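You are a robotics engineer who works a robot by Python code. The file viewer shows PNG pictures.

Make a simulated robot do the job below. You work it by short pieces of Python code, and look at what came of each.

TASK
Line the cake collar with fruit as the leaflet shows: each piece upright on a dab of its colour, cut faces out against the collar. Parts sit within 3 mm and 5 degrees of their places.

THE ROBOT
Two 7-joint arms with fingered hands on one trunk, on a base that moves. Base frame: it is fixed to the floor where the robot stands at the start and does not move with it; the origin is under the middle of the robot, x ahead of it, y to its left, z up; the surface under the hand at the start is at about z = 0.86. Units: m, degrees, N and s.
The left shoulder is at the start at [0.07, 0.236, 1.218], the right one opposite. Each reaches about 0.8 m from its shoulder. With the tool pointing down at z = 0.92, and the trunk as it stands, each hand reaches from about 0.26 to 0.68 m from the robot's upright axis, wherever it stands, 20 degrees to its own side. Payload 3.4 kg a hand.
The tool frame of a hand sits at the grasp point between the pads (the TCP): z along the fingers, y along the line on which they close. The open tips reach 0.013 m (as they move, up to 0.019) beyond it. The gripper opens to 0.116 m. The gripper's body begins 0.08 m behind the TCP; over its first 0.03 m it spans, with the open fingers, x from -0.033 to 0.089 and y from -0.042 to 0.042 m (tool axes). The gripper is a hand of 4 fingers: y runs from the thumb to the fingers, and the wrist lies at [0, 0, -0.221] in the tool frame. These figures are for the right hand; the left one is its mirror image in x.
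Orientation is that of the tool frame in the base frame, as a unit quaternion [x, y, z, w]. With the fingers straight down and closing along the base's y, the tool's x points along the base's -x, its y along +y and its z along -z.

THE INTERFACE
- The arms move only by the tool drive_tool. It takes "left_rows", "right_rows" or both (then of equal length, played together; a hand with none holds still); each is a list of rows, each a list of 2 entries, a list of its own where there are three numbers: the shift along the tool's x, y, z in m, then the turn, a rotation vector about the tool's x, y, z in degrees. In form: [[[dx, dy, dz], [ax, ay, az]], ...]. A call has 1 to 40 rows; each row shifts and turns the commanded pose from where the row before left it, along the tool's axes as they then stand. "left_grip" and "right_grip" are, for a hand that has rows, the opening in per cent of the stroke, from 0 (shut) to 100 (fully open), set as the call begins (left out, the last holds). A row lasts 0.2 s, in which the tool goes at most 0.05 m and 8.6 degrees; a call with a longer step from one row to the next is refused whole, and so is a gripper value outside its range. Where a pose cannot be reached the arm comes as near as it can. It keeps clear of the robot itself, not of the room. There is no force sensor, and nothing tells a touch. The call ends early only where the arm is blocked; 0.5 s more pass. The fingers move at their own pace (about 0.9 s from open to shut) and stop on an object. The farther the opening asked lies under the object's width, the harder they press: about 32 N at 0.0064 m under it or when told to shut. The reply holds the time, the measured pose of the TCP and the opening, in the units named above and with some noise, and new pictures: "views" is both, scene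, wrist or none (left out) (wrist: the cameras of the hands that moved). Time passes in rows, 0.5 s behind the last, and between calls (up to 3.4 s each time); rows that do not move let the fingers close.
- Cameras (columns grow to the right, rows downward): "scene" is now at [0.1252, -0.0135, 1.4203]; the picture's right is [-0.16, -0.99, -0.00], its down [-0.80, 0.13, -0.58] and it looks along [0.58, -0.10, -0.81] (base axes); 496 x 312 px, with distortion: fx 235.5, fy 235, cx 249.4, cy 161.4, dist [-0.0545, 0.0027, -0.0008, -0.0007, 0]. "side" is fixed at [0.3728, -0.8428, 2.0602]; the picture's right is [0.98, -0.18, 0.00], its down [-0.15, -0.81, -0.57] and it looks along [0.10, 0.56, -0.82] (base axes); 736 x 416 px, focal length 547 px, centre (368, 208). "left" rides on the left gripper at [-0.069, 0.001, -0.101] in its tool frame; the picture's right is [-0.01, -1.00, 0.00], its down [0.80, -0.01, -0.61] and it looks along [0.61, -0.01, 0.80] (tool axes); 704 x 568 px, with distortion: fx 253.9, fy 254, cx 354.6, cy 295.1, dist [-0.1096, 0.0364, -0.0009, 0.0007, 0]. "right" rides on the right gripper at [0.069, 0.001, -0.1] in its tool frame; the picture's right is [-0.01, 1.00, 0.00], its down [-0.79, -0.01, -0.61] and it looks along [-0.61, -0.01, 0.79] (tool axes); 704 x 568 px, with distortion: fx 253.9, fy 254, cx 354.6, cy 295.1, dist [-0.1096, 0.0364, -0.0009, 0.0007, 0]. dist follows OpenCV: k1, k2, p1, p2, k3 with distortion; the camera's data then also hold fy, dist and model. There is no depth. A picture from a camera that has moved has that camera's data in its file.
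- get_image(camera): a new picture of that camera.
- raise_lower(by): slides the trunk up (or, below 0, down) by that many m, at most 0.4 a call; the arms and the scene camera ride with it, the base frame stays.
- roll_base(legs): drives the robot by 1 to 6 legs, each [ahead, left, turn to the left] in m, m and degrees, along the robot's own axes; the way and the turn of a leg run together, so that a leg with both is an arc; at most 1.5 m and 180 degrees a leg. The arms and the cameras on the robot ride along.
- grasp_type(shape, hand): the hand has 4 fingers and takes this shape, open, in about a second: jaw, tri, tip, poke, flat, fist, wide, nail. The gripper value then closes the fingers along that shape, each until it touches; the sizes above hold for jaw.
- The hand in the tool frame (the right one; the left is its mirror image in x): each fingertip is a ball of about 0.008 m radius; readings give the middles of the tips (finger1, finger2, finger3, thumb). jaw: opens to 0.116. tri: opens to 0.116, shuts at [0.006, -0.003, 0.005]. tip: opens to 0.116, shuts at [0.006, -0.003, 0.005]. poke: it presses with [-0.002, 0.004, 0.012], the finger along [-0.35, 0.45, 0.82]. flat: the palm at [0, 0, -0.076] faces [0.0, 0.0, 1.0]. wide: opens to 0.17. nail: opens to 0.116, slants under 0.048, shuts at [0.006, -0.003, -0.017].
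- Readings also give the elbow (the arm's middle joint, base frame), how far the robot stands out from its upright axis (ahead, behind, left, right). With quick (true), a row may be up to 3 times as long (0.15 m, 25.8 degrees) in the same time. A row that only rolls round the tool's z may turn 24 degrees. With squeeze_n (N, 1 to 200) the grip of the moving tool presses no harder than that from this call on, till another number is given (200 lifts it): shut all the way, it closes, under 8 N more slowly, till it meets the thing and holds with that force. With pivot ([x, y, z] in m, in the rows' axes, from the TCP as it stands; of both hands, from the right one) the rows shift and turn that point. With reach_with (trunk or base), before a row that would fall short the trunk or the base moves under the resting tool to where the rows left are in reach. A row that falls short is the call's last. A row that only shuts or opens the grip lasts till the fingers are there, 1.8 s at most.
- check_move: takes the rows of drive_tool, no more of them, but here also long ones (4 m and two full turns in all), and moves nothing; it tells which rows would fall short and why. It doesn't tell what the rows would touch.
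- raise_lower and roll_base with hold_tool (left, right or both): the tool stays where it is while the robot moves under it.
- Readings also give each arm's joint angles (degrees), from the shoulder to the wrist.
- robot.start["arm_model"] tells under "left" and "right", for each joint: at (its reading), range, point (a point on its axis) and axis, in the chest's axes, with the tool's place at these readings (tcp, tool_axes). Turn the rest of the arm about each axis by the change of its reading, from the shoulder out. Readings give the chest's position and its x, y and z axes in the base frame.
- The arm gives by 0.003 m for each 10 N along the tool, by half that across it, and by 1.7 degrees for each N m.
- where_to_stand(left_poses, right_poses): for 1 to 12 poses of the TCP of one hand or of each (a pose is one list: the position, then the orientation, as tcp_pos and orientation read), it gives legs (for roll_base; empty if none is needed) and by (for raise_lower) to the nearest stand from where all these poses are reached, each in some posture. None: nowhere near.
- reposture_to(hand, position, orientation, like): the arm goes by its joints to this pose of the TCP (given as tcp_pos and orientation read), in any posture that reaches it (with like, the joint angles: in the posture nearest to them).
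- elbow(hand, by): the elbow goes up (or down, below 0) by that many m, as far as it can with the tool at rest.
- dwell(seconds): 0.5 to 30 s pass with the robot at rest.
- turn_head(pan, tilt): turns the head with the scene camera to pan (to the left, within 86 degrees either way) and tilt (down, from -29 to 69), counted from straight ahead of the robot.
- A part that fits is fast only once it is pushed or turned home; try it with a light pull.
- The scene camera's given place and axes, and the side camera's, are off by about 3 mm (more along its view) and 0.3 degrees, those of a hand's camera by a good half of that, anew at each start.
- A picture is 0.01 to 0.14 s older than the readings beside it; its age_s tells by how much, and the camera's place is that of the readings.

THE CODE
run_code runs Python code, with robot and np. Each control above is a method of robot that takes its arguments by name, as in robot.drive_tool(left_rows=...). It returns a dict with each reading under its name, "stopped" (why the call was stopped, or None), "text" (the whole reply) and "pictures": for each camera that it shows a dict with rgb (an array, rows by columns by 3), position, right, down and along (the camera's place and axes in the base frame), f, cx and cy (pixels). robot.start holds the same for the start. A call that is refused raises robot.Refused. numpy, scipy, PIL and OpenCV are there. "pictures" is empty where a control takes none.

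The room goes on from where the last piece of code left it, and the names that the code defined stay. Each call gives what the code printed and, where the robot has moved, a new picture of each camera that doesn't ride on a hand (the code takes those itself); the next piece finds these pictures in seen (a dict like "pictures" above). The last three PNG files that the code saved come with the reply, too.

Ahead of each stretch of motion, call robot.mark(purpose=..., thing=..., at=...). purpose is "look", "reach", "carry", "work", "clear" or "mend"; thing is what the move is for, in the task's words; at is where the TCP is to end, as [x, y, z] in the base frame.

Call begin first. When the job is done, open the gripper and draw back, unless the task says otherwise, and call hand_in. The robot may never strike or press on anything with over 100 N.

Request:
begin()

```text
The code runs in /workdir/runs/start0.
t: 0.0
left_tcp_pos: [0.4044, 0.0753, 1.1845]
left_orientation: [0.0, 1.0, 0.001, -0.002]
left_gripper_width: 0.1157
left_shape: jaw
left_fingertips: [[-0.0186, 0.0653, 0.0055], [0.0185, 0.0661, 0.0049], [0.0193, -0.0656, 0.0048], [-0.0183, -0.0651, 0.0059]]
left_joint angles: [104.7, 28.8, -72.8, 100.6, -71.9, 110.8, -12.8]
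left_elbow: [0.3144, 0.3427, 1.2893]
right_tcp_pos: [0.344, -0.3371, 1.1025]
right_orientation: [0.0, 1.0, 0.0, -0.001]
right_gripper_width: 0.1162
right_shape: jaw
right_fingertips: [[0.0191, 0.0662, 0.005], [-0.019, 0.0655, 0.0048], [-0.0194, -0.0661, 0.0045], [0.0193, -0.0664, 0.005]]
right_joint angles: [36.9, 80.5, -11.9, 127.5, -80.4, 114.6, 133.6]
right_elbow: [0.1226, -0.5035, 1.1962]
trunk travel left (down, up): [-0.725, 0.215]
robot x, y, heading: [-0.0001, -0.0012, -0.3]
stands out: [0.5, 0.263, 0.41, 0.577]
chest position: [0.0023, -0.0019, 1.2185]
chest axes: [[1.0, 0.0, -0.0023], [0.0, 1.0, 0.001], [0.0023, -0.001, 1.0]]
head pan, tilt: [-9.5, 54.1]
at 0 s; pictures: scene, side
```

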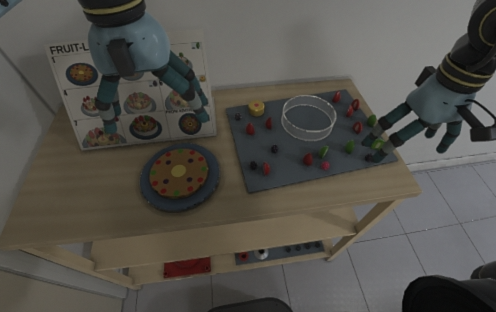

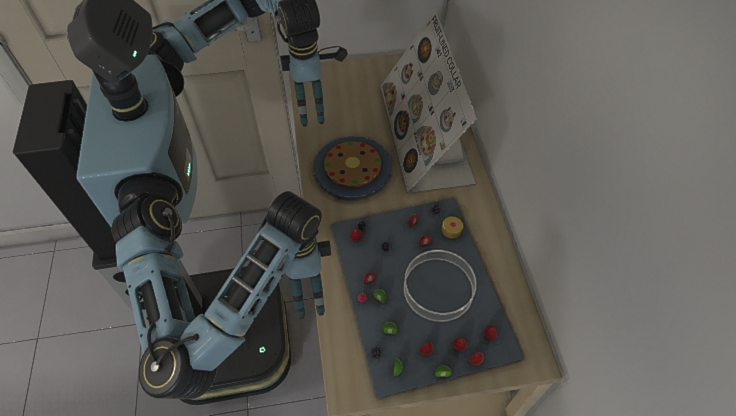

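```python
from PIL import Image
import cv2, os
print(os.getcwd())
print({k:(v if k not in('pictures','text') else None) for k,v in robot.start.items()})
P={}
for c in ['scene','side','left','right']:
    r=robot.get_image(camera=c)
    p=r['pictures'][c]
    P[c]=p
    print(c,{k:v for k,v in p.items() if k!='rgb'})
    Image.fromarray(p['rgb']).save(f'{c}0.png')
```

```text
/workdir/runs/start0
{'stopped': None, 'text': None, 't': 0.0, 'left_tcp_pos': [0.4044, 0.0753, 1.1845], 'left_orientation': [0.0, 1.0, 0.001, -0.002], 'left_gripper_width': 0.1157, 'left_shape': 'jaw', 'left_fingertips': [[-0.0186, 0.0653, 0.0055], [0.0185, 0.0661, 0.0049], [0.0193, -0.0656, 0.0048], [-0.0183, -0.0651, 0.0059]], 'left_joint angles': [104.7, 28.8, -72.8, 100.6, -71.9, 110.8, -12.8], 'left_elbow': [0.3144, 0.3427, 1.2893], 'right_tcp_pos': [0.344, -0.3371, 1.1025], 'right_orientation': [0.0, 1.0, 0.0, -0.001], 'right_gripper_width': 0.1162, 'right_shape': 'jaw', 'right_fingertips': [[0.0191, 0.0662, 0.005], [-0.019, 0.0655, 0.0048], [-0.0194, -0.0661, 0.0045], [0.0193, -0.0664, 0.005]], 'right_joint angles': [36.9, 80.5, -11.9, 127.5, -80.4, 114.6, 133.6], 'right_elbow': [0.1226, -0.5035, 1.1962], 'trunk travel left (down, up)': [-0.725, 0.215], 'robot x, y, heading': [-0.0001, -0.0012, -0.3], 'stands out': [0.5, 0.263, 0.41, 0.577], 'chest position': [0.0023, -0.0019, 1.2185], 'chest axes': [[1.0, 0.0, -0.0023], [0.0, 1.0, 0.001], [0.0023, -0.001, 1.0]], 'head pan, tilt': [-9.5, 54.1], 'pictures': None, 'arm_model': {'left': {'at': [104.67, 28.77, -72.81, 100.58, -71.88, 110.76, -12.85], 'range': [[-66.0, 170.0], [-23.0, 147.0], [-147.0, 147.0], [2.0, 144.0], [-164.0, 164.0], [-115.0, 115.0], [-172.0, 172.0]], 'point': [[0.0672, 0.1704, 0.0001], [0.0672, 0.2373, 0.0], [0.1368, 0.2768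, 0.0183], [0.3096, 0.345, 0.0727], [0.3555, 0.2657, 0.1157], [0.3983, 0.0776, 0.1892], [0.3985, 0.0776, 0.1342]], 'axis': [[0.0, -1.0, 0.001], [-0.2554, 0.001, 0.9668], [-0.8475, -0.4816, -0.2234], [0.3815, -0.2599, -0.8871], [-0.2072, 0.9112, -0.356], [0.9748, 0.223, 0.0033], [-0.0036, 0.001, 1.0]], 'slides': [False, False, False, False, False, False, False], 'tcp': [0.3991, 0.0774, -0.0322], 'tool_axes': [[-1.0, -0.0006, -0.0036], [-0.0006, 1.0, -0.001], [0.0036, -0.001, -1.0]]}, 'right': {'at': [36.87, 80.47, -11.94, 127.51, -80.37, 114.59, 133.63], 'range': [[-66.0, 170.0], [-23.0, 147.0], [-147.0, 147.0], [2.0, 144.0], [-164.0, 164.0], [-115.0, 115.0], [-172.0, 172.0]], 'point': [[0.0672, -0.168, 0.0004], [0.0672, -0.2349, 0.0005], [0.0754, -0.3158, -0.0103], [0.1204, -0.5037, -0.0232], [0.2022, -0.4645, 0.0218], [0.3377, -0.3349, 0.108], [0.3379, -0.3349, 0.053]], 'axis': [[0.0, -1.0, 0.001], [-0.7987, -0.0006, -0.6018], [0.0997, -0.9863, -0.1313], [-0.4153, -0.1612, 0.8953], [0.6566, 0.628, 0.4177], [-0.6902, 0.7236, -0.0031], [0.0034, -0.0011, -1.0]], 'slides': [False, False, False, False, False, False, False], 'tcp': [0.3385, -0.3351, -0.1134], 'tool_axes': [[-1.0, -0.0003, -0.0034], [-0.0003, 1.0, -0.0011], [0.0034, -0.0011, -1.0]]}}}
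scene {'position': array([ 0.1252, -0.0135,  1.4203]), 'right': array([-1.646e-01, -9.864e-01, -6.000e-04]), 'down': array([-0.8004,  0.1339, -0.5844]), 'along': array([ 0.5765, -0.0957, -0.8115]), 'f': 235.5, 'cx': 249.4, 'cy': 161.4, 'fy': 235.0, 'dist': array([-0.0545,  0.0027, -0.0008, -0.0007,  0.    ]), 'model': 'radial', 'age_s': 0.043}
side {'position': array([ 0.3728, -0.8428,  2.0602]), 'right': array([ 0.984 , -0.1783,  0.    ]), 'down': array([-0.1465, -0.8085, -0.57  ]), 'along': array([ 0.1016,  0.5609, -0.8216]), 'f': 547.1, 'cx': 368.0, 'cy': 208.0, 'age_s': 0.103}
left {'position': array([0.4733, 0.0745, 1.285 ]), 'right': array([ 8.9e-03, -1.0e+00, -6.0e-04]), 'down': array([-0.7952, -0.0074,  0.6064]), 'along': array([-0.6064, -0.005 , -0.7951]), 'f': 253.9, 'cx': 354.6, 'cy': 295.1, 'fy': 254.0, 'dist': array([-0.1096,  0.0364, -0.0009,  0.0007,  0.    ]), 'model': 'radial', 'age_s': 0.027}
right {'position': array([ 0.2747, -0.3371,  1.2027]), 'right': array([7.5e-03, 1.0e+00, 9.0e-04]), 'down': array([ 0.7967, -0.0065,  0.6044]), 'along': array([ 0.6044, -0.0038, -0.7967]), 'f': 253.9, 'cx': 354.6, 'cy': 295.1, 'fy': 254.0, 'dist': array([-0.1096,  0.0364, -0.0009,  0.0007,  0.    ]), 'model': 'radial', 'age_s': 0.037}
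at 0 s; pictures: side0.png, left0.png, right0.png
```

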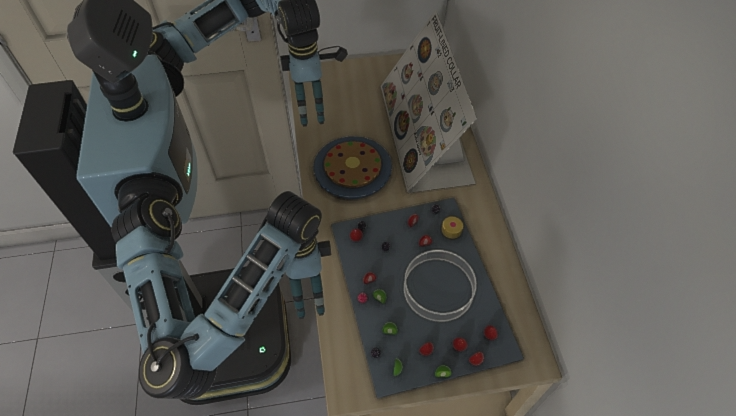

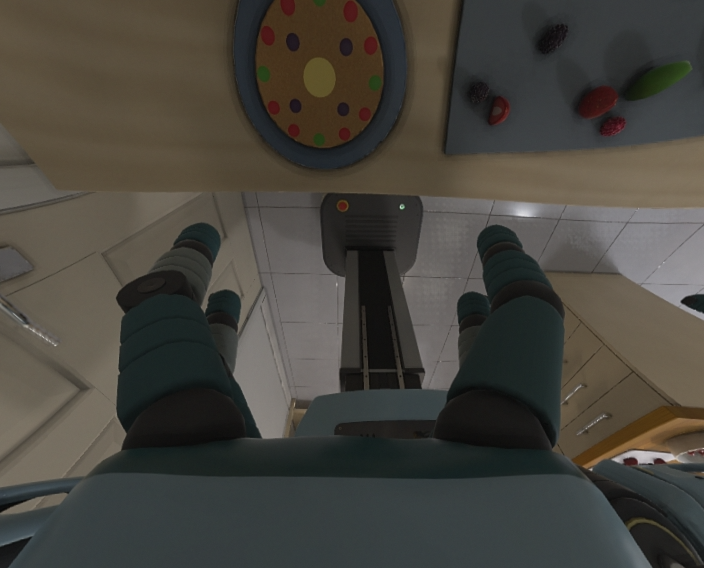

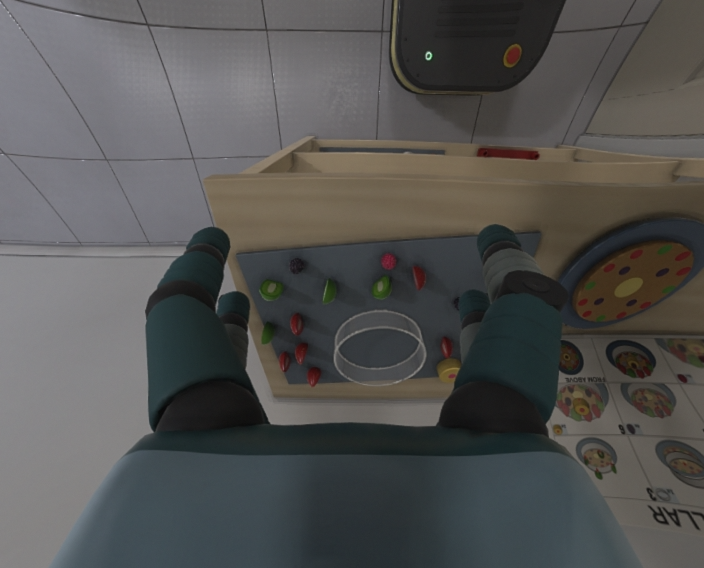

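```python
def crop(p,box,s,name,rot=0):
    rgb=p['rgb'] if isinstance(p,dict) else p
    im=Image.fromarray(rgb).crop(box)
    im=im.resize((int(im.width*s),int(im.height*s)),Image.LANCZOS)
    if rot: im=im.rotate(rot,expand=True)
    im.save(name); return im
crop(P['scene'],(30,20,230,220),6,'a.png')
crop(P['side'],(300,0,560,410),3.5,'b.png')
crop(P['right'],(490,200,704,568),4,'c.png',180)
```

```text
at 0 s; pictures: a.png, b.png, c.png
```

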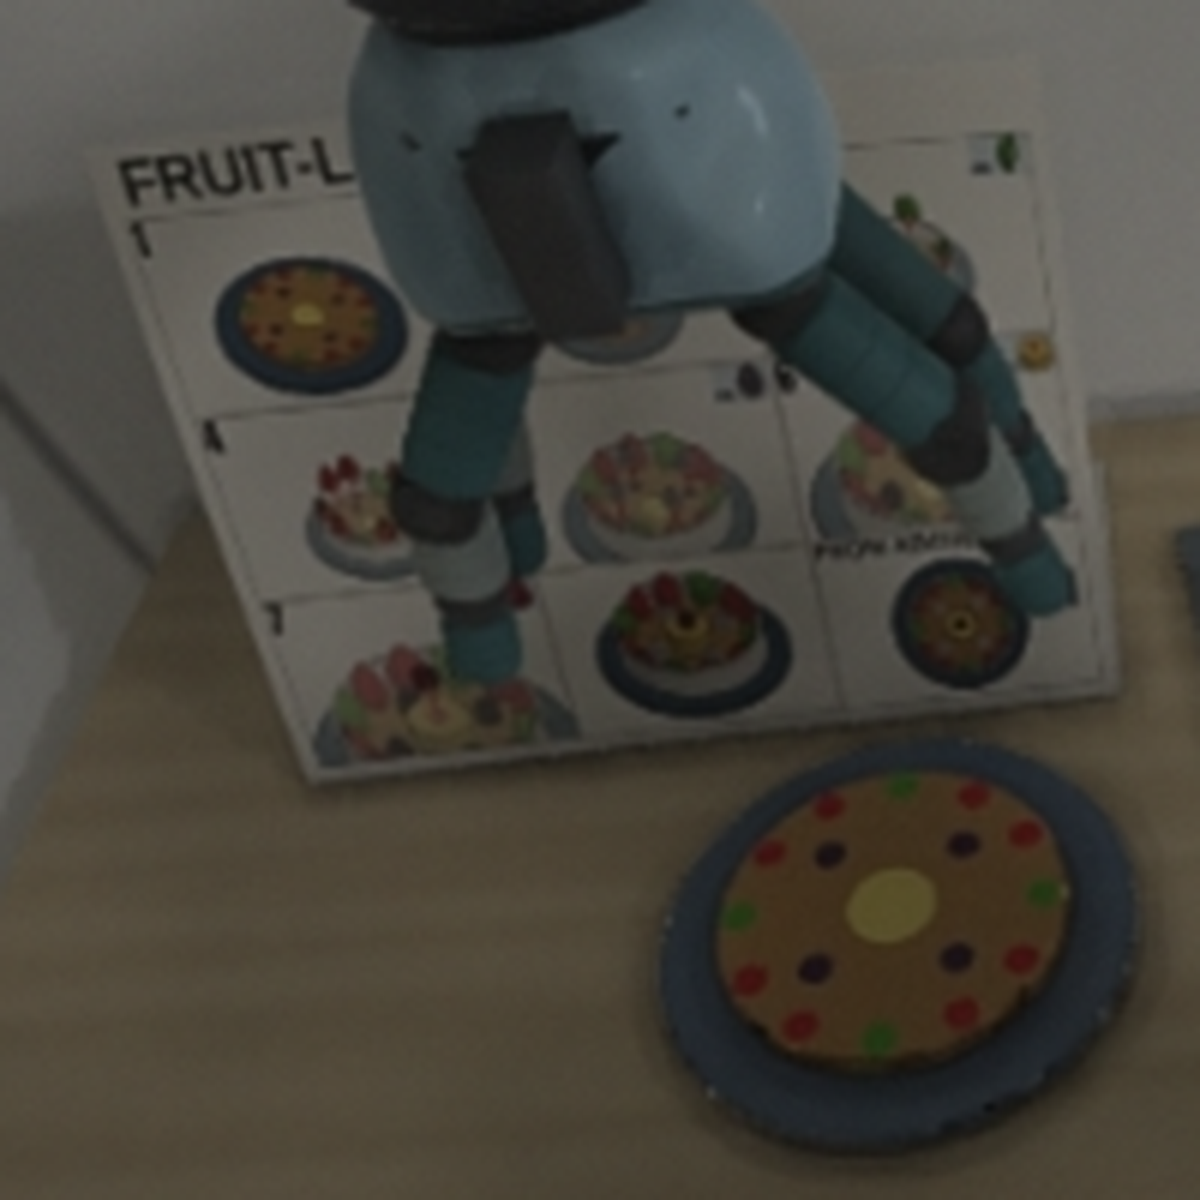

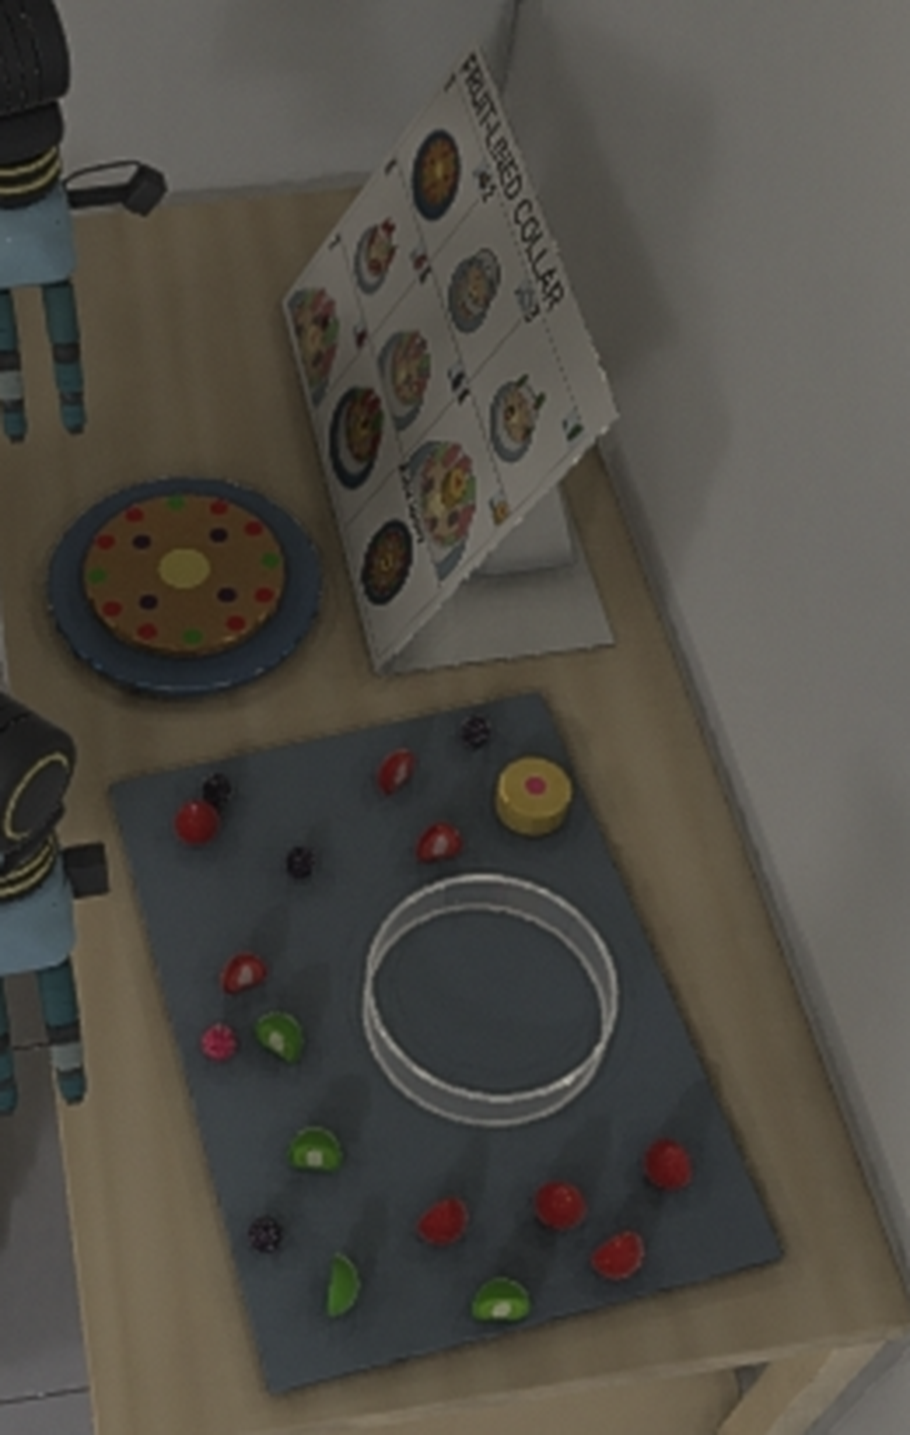

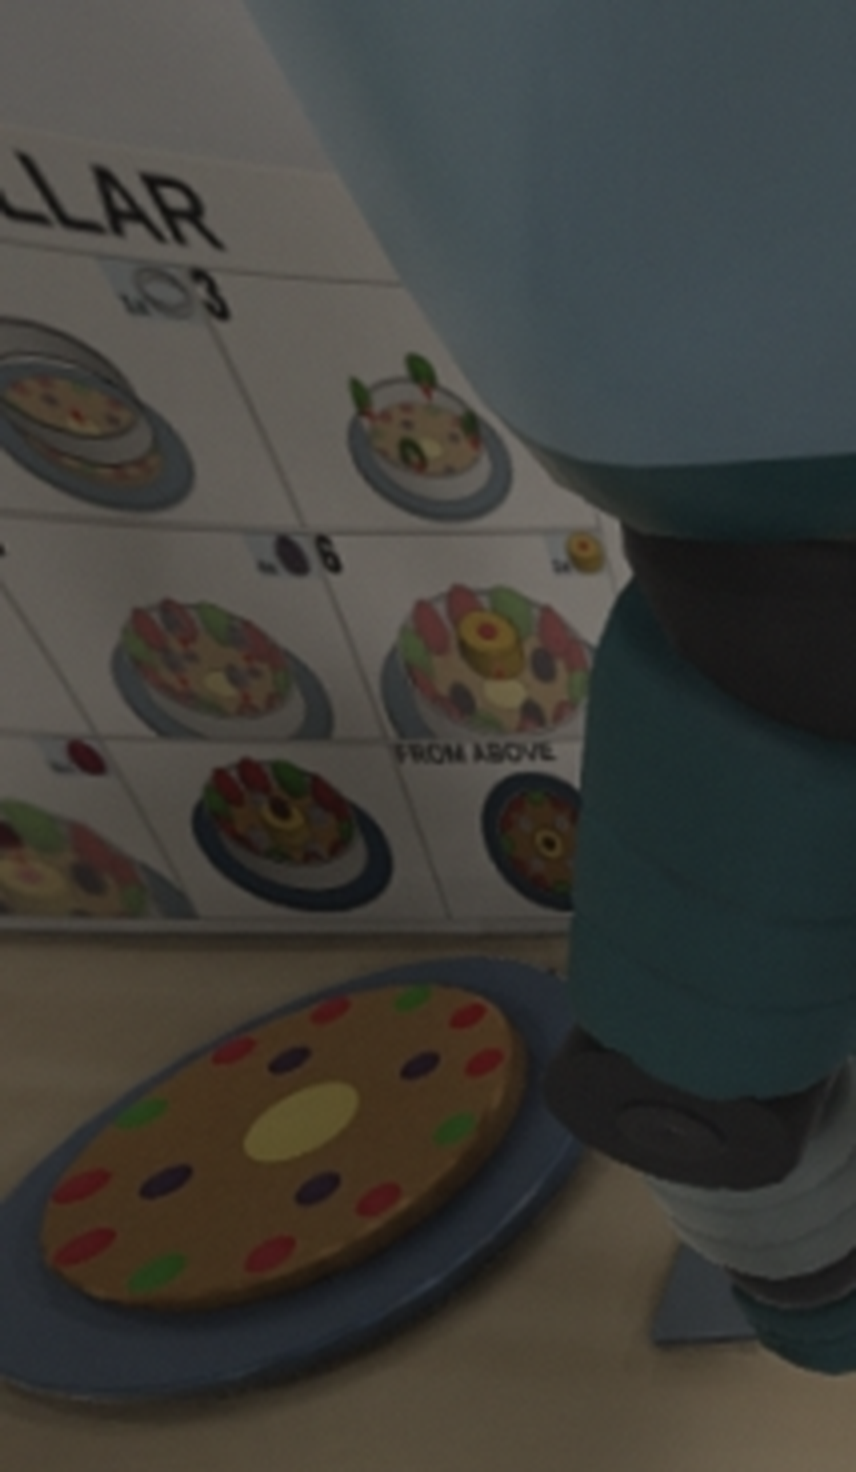

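```python
from scipy.spatial.transform import Rotation as Rot
from scipy.optimize import least_squares
def avg(c,n=8):
    acc=None;ps=[]
    for i in range(n):
        r=robot.get_image(camera=c); p=r['pictures'][c]; ps.append(p)
    q=dict(ps[-1])
    q['f32']=np.mean([p['rgb'].astype(np.float32) for p in ps],0)
    q['rgb']=np.clip(q['f32']+.5,0,255).astype(np.uint8)
    for k in ['position','right','down','along']:
        q[k]=np.mean([p[k] for p in ps],0)
    q['cam']=c
    return q
def KD(p):
    K=np.array([[p['f'],0,p['cx']],[0,p.get('fy',p['f']),p['cy']],[0,0,1.]])
    return K,np.array(p.get('dist',np.zeros(5)),float)
def RM(p):
    R=np.array([p['right'],p['down'],p['along']],float)
    u,s,vt=np.linalg.svd(R); return u@vt
def proj(p,X):
    X=np.asarray(X,float); sh=X.shape[:-1]
    Xc=(X.reshape(-1,3)-p['position'])@RM(p).T
    K,D=KD(p)
    x=Xc[:,0]/Xc[:,2];y=Xc[:,1]/Xc[:,2];r2=x*x+y*y
    k=1+D[0]*r2+D[1]*r2*r2+D[4]*r2**3
    xd=x*k+2*D[2]*x*y+D[3]*(r2+2*x*x); yd=y*k+D[2]*(r2+2*y*y)+2*D[3]*x*y
    return np.stack([K[0,0]*xd+K[0,2],K[1,1]*yd+K[1,2]],-1).reshape(sh+(2,))
def ray(p,uv):
    uv=np.asarray(uv,float); sh=uv.shape[:-1]
    K,D=KD(p)
    n=cv2.undistortPointsIter(uv.reshape(-1,1,2),K,D,None,None,(3,50,1e-9)).reshape(-1,2)
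    d=np.c_[n,np.ones(len(n))]@RM(p)
    return (d/np.linalg.norm(d,axis=1,keepdims=True)).reshape(sh+(3,))
def back(p,uv,z):
    d=ray(p,uv); t=(z-p['position'][2])/d[...,2]
    return p['position']+d*t[...,None]
def tri(obs):
    A=np.zeros((3,3));b=np.zeros(3)
    for p,uv in obs:
        d=ray(p,uv);M=np.eye(3)-np.outer(d,d);A+=M;b+=M@p['position']
    X=np.linalg.solve(A,b)
    return X,[np.round(proj(p,X)-uv,1) for p,uv in obs]
def ortho(p,xr,yr,z,res=0.0005,gain=1.5):
    # picture: up = +x, left = +y
    xs=np.arange(xr[1],xr[0],-res);ys=np.arange(yr[1],yr[0],-res)
    X,Y=np.meshgrid(xs,ys,indexing='ij')
    uv=proj(p,np.stack([X,Y,np.full_like(X,z)],-1)).astype(np.float32)
    src=p.get('f32',p['rgb'].astype(np.float32))
    return np.clip(cv2.remap(src,uv[...,0],uv[...,1],cv2.INTER_CUBIC)*gain,0,255).astype(np.uint8)
A0={c:avg(c,10) for c in ['scene','side','left','right']}
print(robot.get_image(camera='scene').keys())
def cropg(p,box,s,name,rot=0,gain=1.5):
    a=p.get('f32',p['rgb'].astype(np.float32))[box[1]:box[3],box[0]:box[2]]
    a=cv2.resize(a,None,fx=s,fy=s,interpolation=cv2.INTER_CUBIC)
    im=Image.fromarray(np.clip(a*gain,0,255).astype(np.uint8))
    if rot: im=im.rotate(rot,expand=True)
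    im.save(name); return im
cropg(A0['left'],(220,0,704,200),3,'a.png',gain=2)
cropg(A0['right'],(230,230,490,400),5,'b.png',gain=1.8)
cropg(A0['scene'],(215,75,410,200),7,'c.png',gain=1.8)
```

```text
dict_keys(['stopped', 'text', 'taken', 'pictures'])
at 0 s; pictures: a.png, b.png, c.png
```

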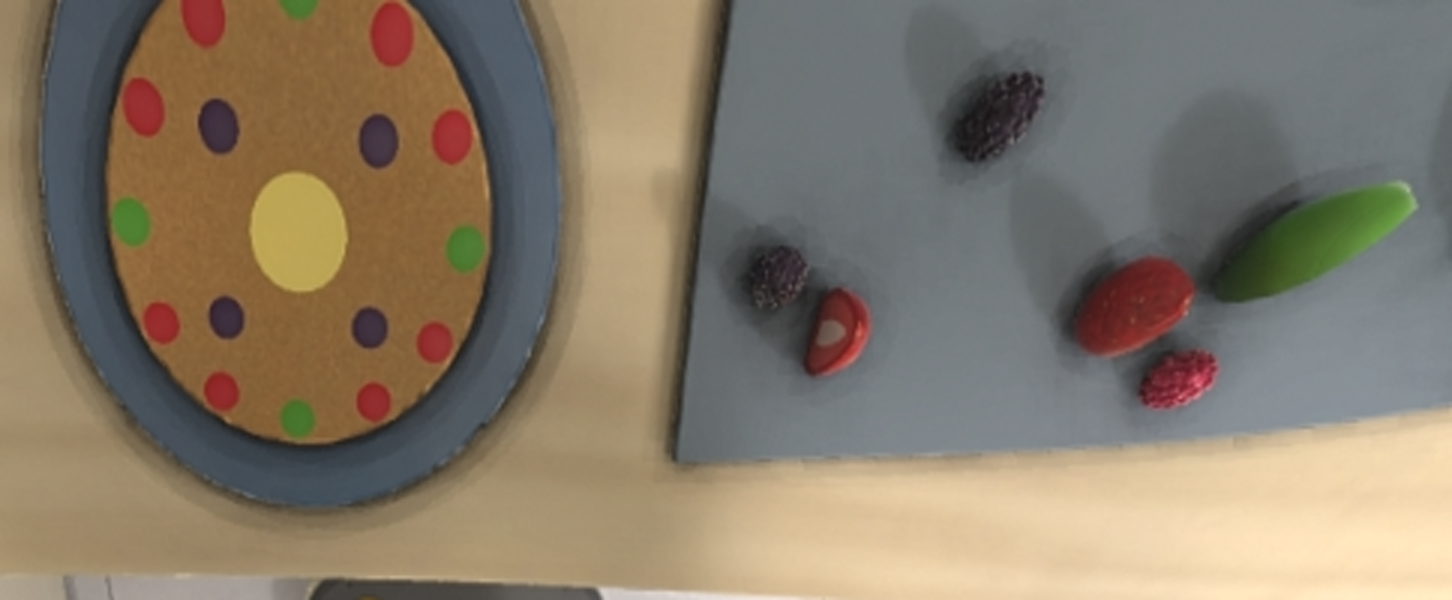

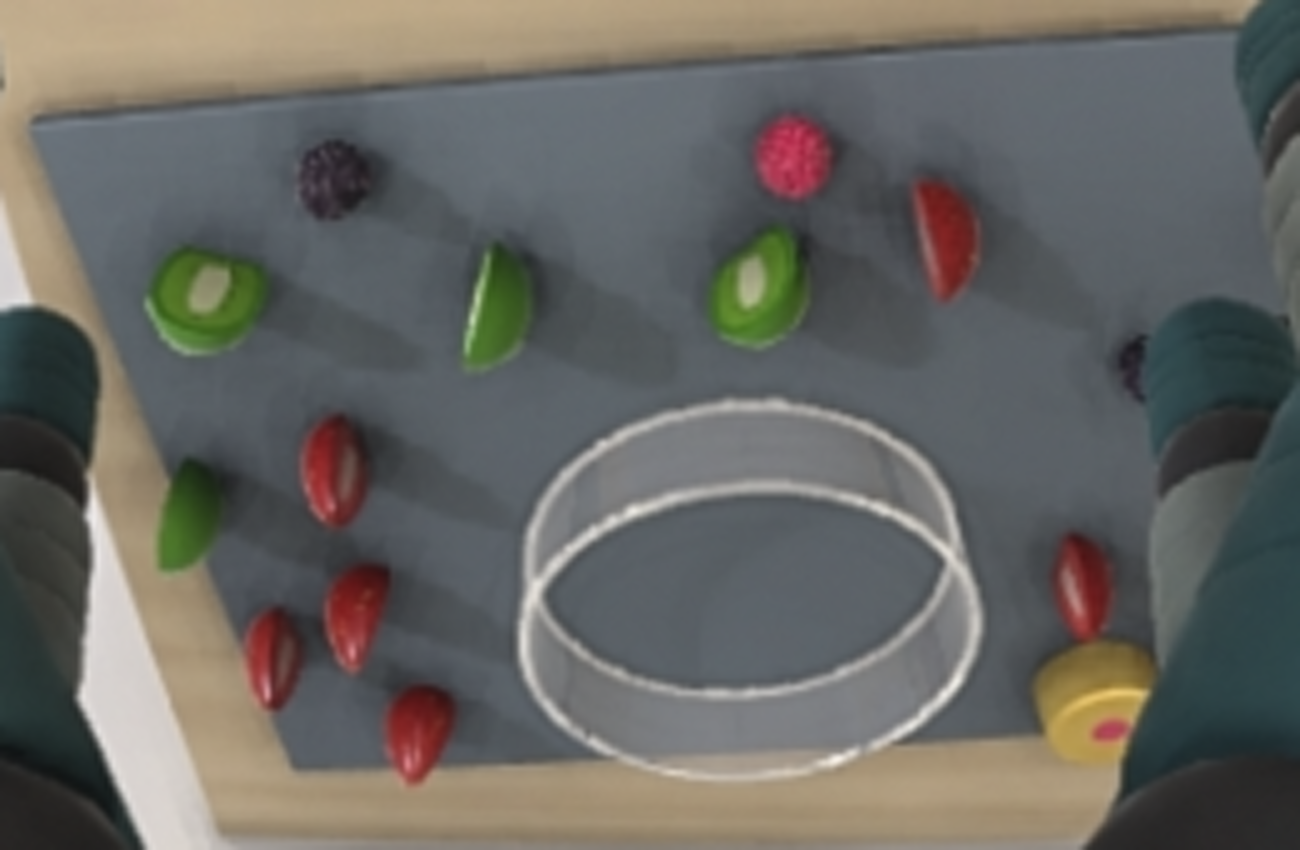

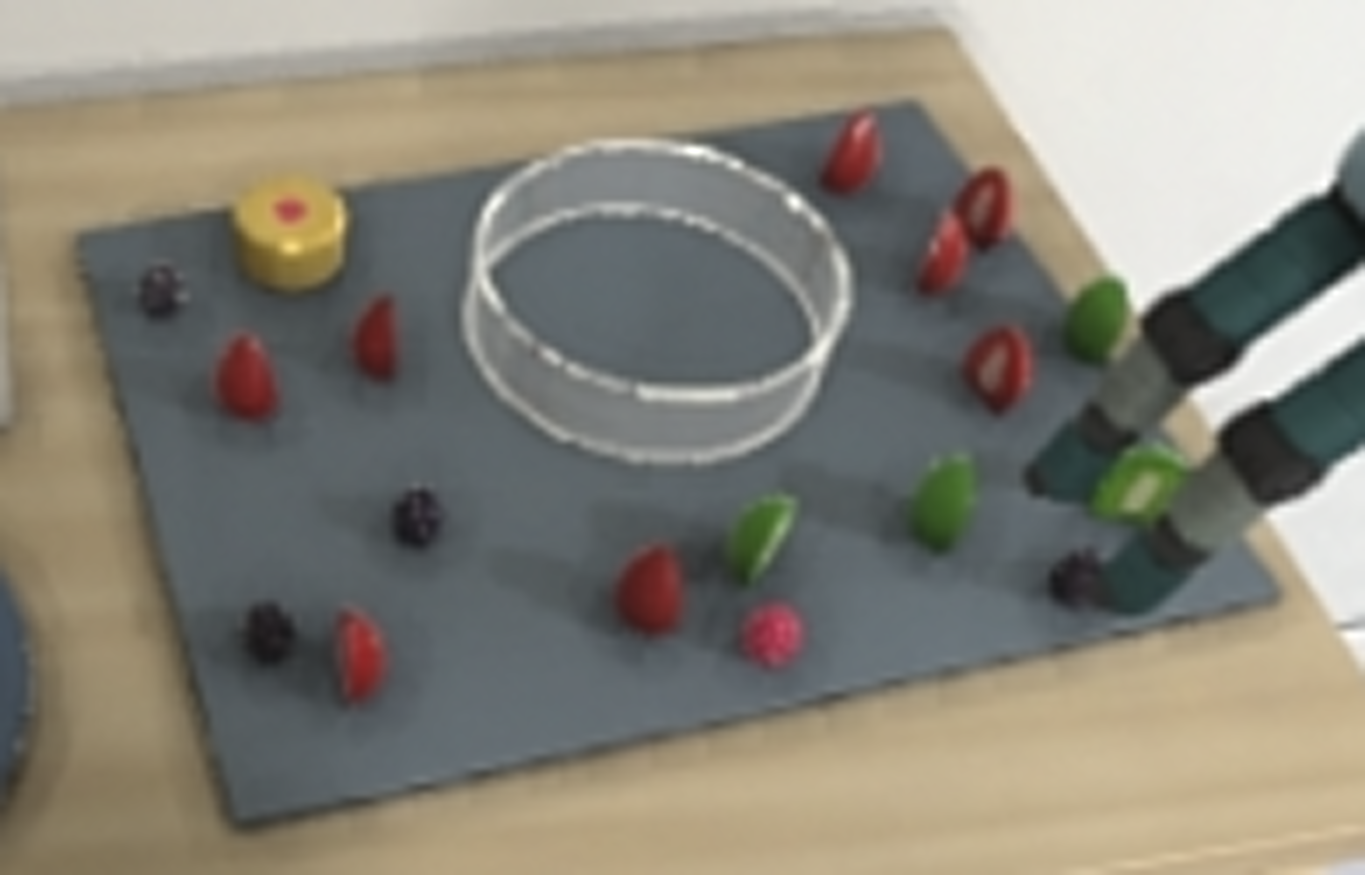

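```python
def uc(box,s,X,Y): return np.array([(X+.5)/s-.5+box[0],(Y+.5)/s-.5+box[1]])
L=lambda X,Y:(A0['left'],uc((220,0),3,X,Y))
Rr=lambda X,Y:(A0['right'],uc((230,230),5,X,Y))
S=lambda X,Y:(A0['scene'],uc((215,75),7,X,Y))
Sd=lambda X,Y:(A0['side'],uc((300,0),3.5,X,Y))
S6=lambda X,Y:(A0['scene'],uc((30,20),6,X,Y))
np.set_printoptions(precision=4,suppress=True,linewidth=150)
print('tray near-left',tri([L(679,460),S(237,822),Sd(112,789)]))
print('tray near-right',tri([Rr(33,122),S(1279,596),Sd(275,1391)]))
print('tray far-right',tri([Rr(295,769),S(913,101),Sd(783,1254)]))
print('tray far-left',tri([S(78,236),Sd(538,692)]))
print('yellow dab',tri([L(298,231),S6(890,905),Sd(184,568)]))
print('green near',tri([L(297,418),S6(879,1039),Sd(98,577)]))
print('green right',tri([L(465,248),S6(1044,893),Sd(193,637)]))
print('green left',tri([L(131,222),S6(740,916),Sd(176,503)]))
print('pink dot',tri([Rr(1112,731),S(291,210),Sd(536,786)]))
print('rasp',tri([Rr(794,157),S(772,636),Sd(219,1042),L(1179,380)]))
print('bb1',tri([S(269,633),Sd(217,790),L(777,277)]))
print('bb2',tri([S(417,517),Sd(300,862),L(998,117)]))
print('bb3',tri([S(160,290),Sd(476,732)]))
print('bb4',tri([S(1077,579),Sd(266,1235),Rr(334,179)]))
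print('leaflet BR',tri([S6(1120,695),Sd(378,668)]))
print('leaflet BL',tri([S6(313,783),Sd(284,303)]))
print('leaflet TL',tri([S6(85,150),Sd(469,45)]))
print('leaflet TR',tri([S6(1035,58),Sd(618,413)]))
```

```text
tray near-left (array([ 0.4206, -0.0619,  0.8641]), [array([-1.2,  1.3]), array([0.7, 0.2]), array([ 1. , -0.4])])
tray near-right (array([ 0.4529, -0.5173,  0.8644]), [array([1.2, 0.9]), array([ 0.2, -0. ]), array([-0.5,  0.6])])
tray far-right (array([ 0.7887, -0.4919,  0.8673]), [array([1.1, 1. ]), array([0.4, 0.5]), array([0.2, 0.5])])
tray far-left (array([ 0.7525, -0.0356,  0.8694]), [array([0.2, 0.2]), array([ 0.1, -0.3])])
yellow dab (array([0.5063, 0.1202, 0.8862]), [array([-0.3,  3.5]), array([0.4, 0.1]), array([ 1.3, -0.4])])
green near (array([0.4375, 0.1248, 0.8843]), [array([-0.2,  1.7]), array([0.4, 0.4]), array([ 1.1, -0.4])])
green right (array([0.5015, 0.0506, 0.8865]), [array([-0.5,  2.9]), array([0.3, 0. ]), array([ 1.1, -0.3])])
green left (array([0.5105, 0.1883, 0.8871]), [array([0.5, 2.9]), array([0.2, 0.2]), array([ 1.1, -0.4])])
pink dot (array([ 0.7206, -0.1365,  0.8966]), [array([0.8, 0.7]), array([0.4, 0.6]), array([0.5, 0.1])])
rasp (array([ 0.4618, -0.2872,  0.8772]), [array([0.9, 1.4]), array([ 0.6, -0. ]), array([0.9, 0.4]), array([-3.6,  2.9])])
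bb1 (array([ 0.496 , -0.0863,  0.8786]), [array([ 0.3, -0. ]), array([ 1.1, -0.3]), array([-1.3,  2.5])])
bb2 (array([ 0.5442, -0.1577,  0.8794]), [array([ 0.2, -0.1]), array([ 1.2, -0.4]), array([-2.4,  4.5])])
bb3 (array([ 0.6942, -0.0698,  0.8809]), [array([0.4, 0.5]), array([ 0.4, -0.7])])
bb4 (array([ 0.4665, -0.4236,  0.8775]), [array([0.5, 0.4]), array([0.2, 0.1]), array([0.9, 0.6])])
leaflet BR (array([0.6358, 0.0082, 0.8675]), [array([-0.2, -0.2]), array([-0.2,  0.3])])
leaflet BL (array([0.6427, 0.4214, 0.8693]), [array([0.3, 0.2]), array([ 0. , -0.3])])
leaflet TL (array([0.7838, 0.4115, 1.1289]), [array([1.5, 0.9]), array([-0.1, -1.3])])
leaflet TR (array([0.7846, 0.0043, 1.1258]), [array([0.1, 0.1]), array([ 0. , -0.2])])
at 0 s; pictures: none, as the robot has not moved
```

```python
l,r_,s,sd=A0['left'],A0['right'],A0['scene'],A0['side']
print('LED',tri([(r_,np.array([428,55.])),(l,np.array([402,207.])),(sd,np.array([263,350.]))]))
print('btn',tri([(r_,np.array([512,56.])),(l,np.array([343,206.]))]))
print('table near right',tri([(r_,np.array([205,178.])),(s,np.array([421,193.]))]))
print('table far right',tri([(r_,np.array([274,397.])),(s,np.array([351,79.])),(sd,np.array([561,380.]))]))
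print(back(s,np.array([[0,248.],[200,225],[300,211]]),0.86))
im=ortho(sd,(-0.4,0.5),(-0.5,0.5),0.22,res=0.001,gain=2)
Image.fromarray(im).save('a.png')
cropg(r_,(190,0,704,220),2.5,'b.png',gain=1.6)
cropg(s,(0,180,496,312),3,'c.png',gain=2)
```

```text
LED (array([ 0.1373, -0.1231,  0.2459]), [array([0.2, 1.2]), array([-0. ,  0.4]), array([-0.3,  0.4])])
btn (array([0.1375, 0.1205, 0.2433]), [array([-0.5,  0.7]), array([-0.1,  0.4])])
table near right (array([ 0.3442, -0.541 ,  0.8458]), [array([0.1, 0.2]), array([0.1, 0.1])])
table far right (array([ 0.8574, -0.5483,  0.8596]), [array([-0.9, -0.3]), array([-0.1,  0.2]), array([ 0.3, -1.1])])
[[ 0.3642  0.568   0.86  ]
 [ 0.3521  0.0725  0.86  ]
 [ 0.3473 -0.1814  0.86  ]]
at 0 s; pictures: a.png, b.png, c.png
```

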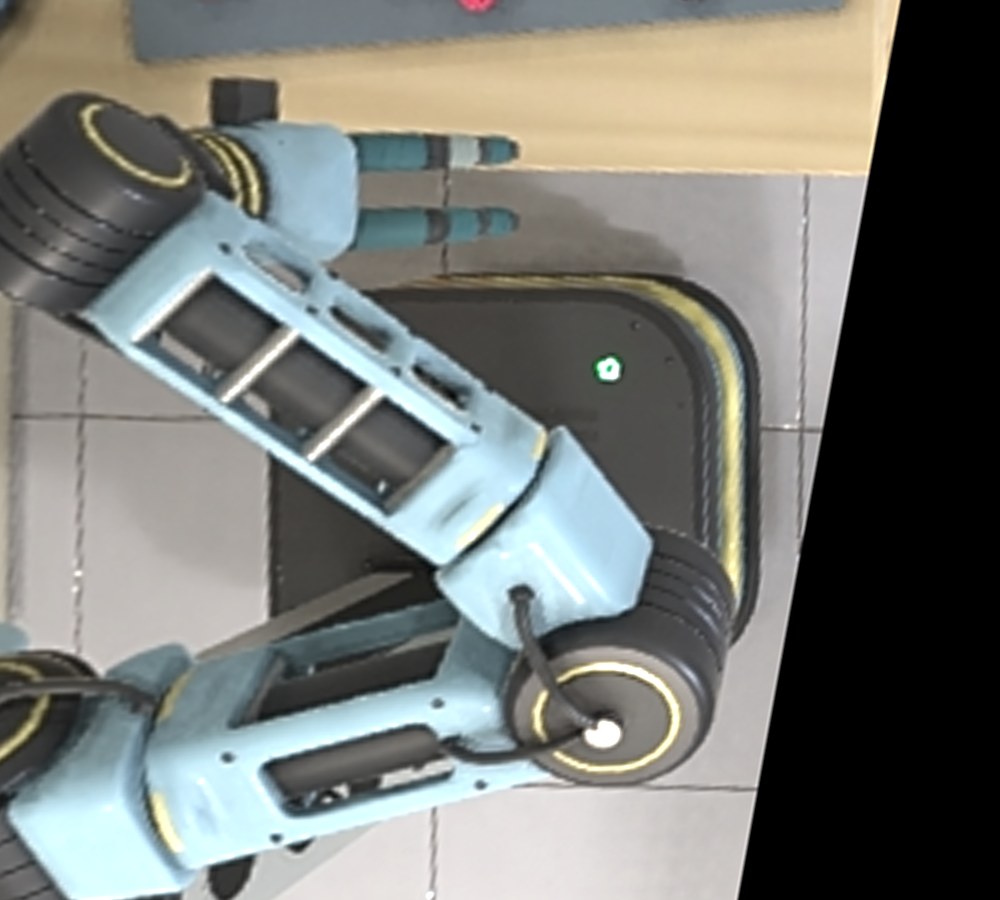

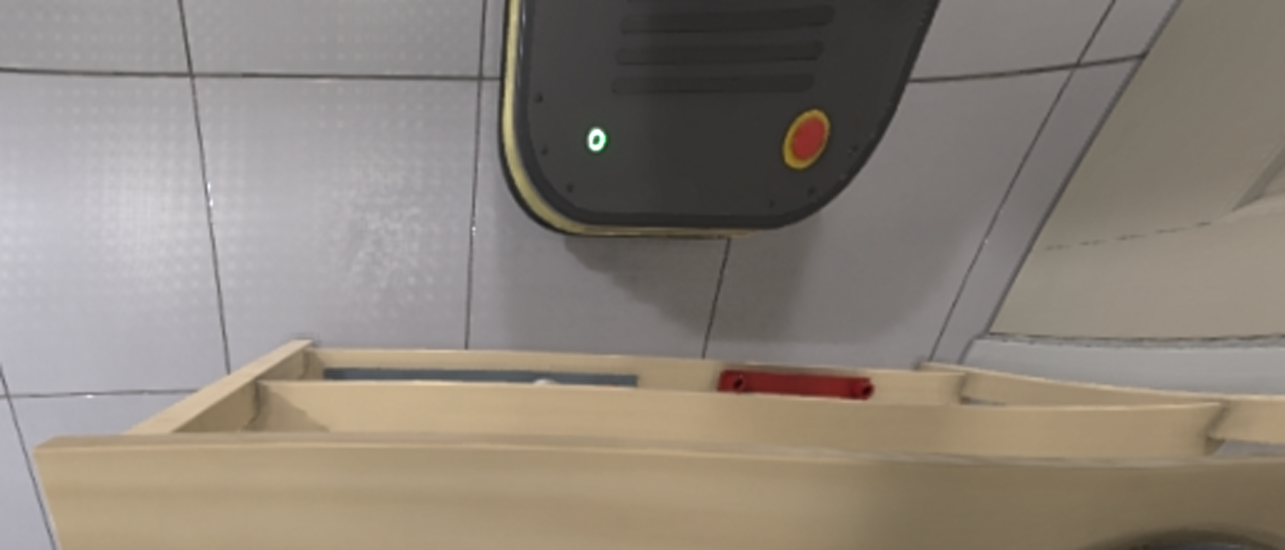

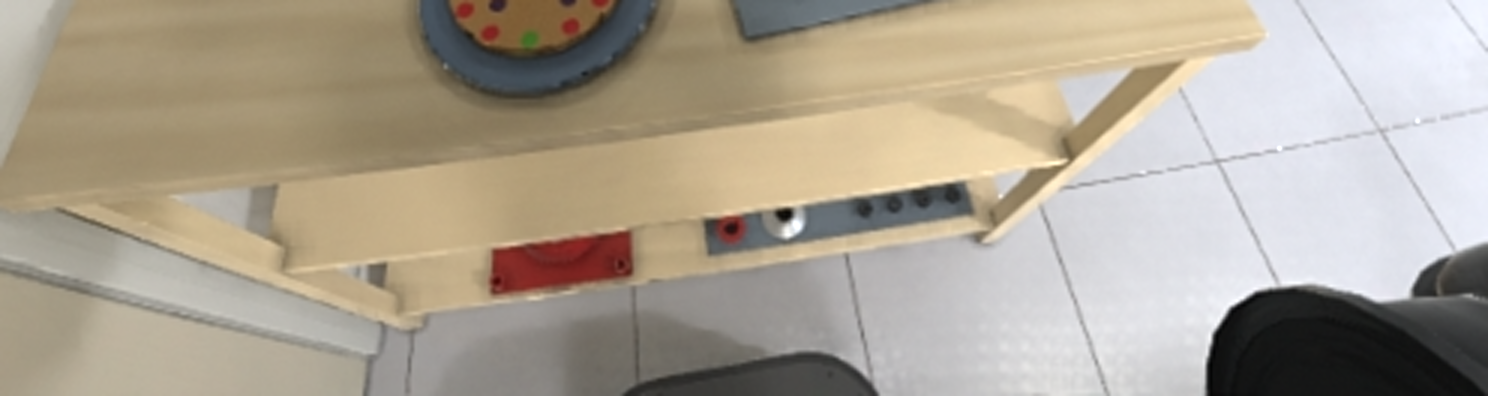

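```python
from scipy.ndimage import map_coordinates, gaussian_filter
from scipy.optimize import minimize
def samp(img,uv): return map_coordinates(img,[uv[...,1],uv[...,0]],order=1,mode='nearest')
def circ(c,r,z,n=120,a0=0,a1=360):
    t=np.radians(np.linspace(a0,a1,n,endpoint=False))
    return np.c_[c[0]+r*np.cos(t),c[1]+r*np.sin(t),np.full(n,z)]
for cam in ['right','scene','side']:
    p=A0[cam]; g=gaussian_filter(p['f32'].min(2),0.7)
    zb=0.866
    def cost(v):
        return -(samp(g,proj(p,circ(v[:2],v[2],zb))).mean()+samp(g,proj(p,circ(v[:2],v[2],v[3]))).mean())
    best=None
    for dx in [-.006,0,.006]:
        for dy in [-.006,0,.006]:
            x0=np.array([0.645+dx,-0.285+dy,0.08,0.90])
            res=minimize(cost,x0,method='Nelder-Mead',options=dict(initial_simplex=x0+np.vstack([np.zeros(4),np.eye(4)*0.004]),xatol=1e-5,fatol=1e-3))
            if best is None or res.fun<best.fun: best=res
    print(cam,best.x,best.fun)
Image.fromarray(ortho(A0['left'],(0.38,0.62),(0.0,0.24),0.883,res=0.0003,gain=2)).save('a.png')
Image.fromarray(ortho(A0['side'],(0.38,0.82),(-0.55,0.25),0.866,res=0.0005,gain=2)).save('b.png')
Image.fromarray(ortho(A0['scene'],(0.38,0.82),(-0.55,0.25),0.866,res=0.0005,gain=2)).save('c.png')
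```

```text
right [ 0.6478 -0.2946  0.0827  0.9057] -180.677490234375
scene [ 0.6533 -0.2948  0.0831  0.9035] -172.87289428710938
side [ 0.6541 -0.2707  0.0851  0.866 ] -206.21151733398438
at 0 s; pictures: a.png, b.png, c.png
```

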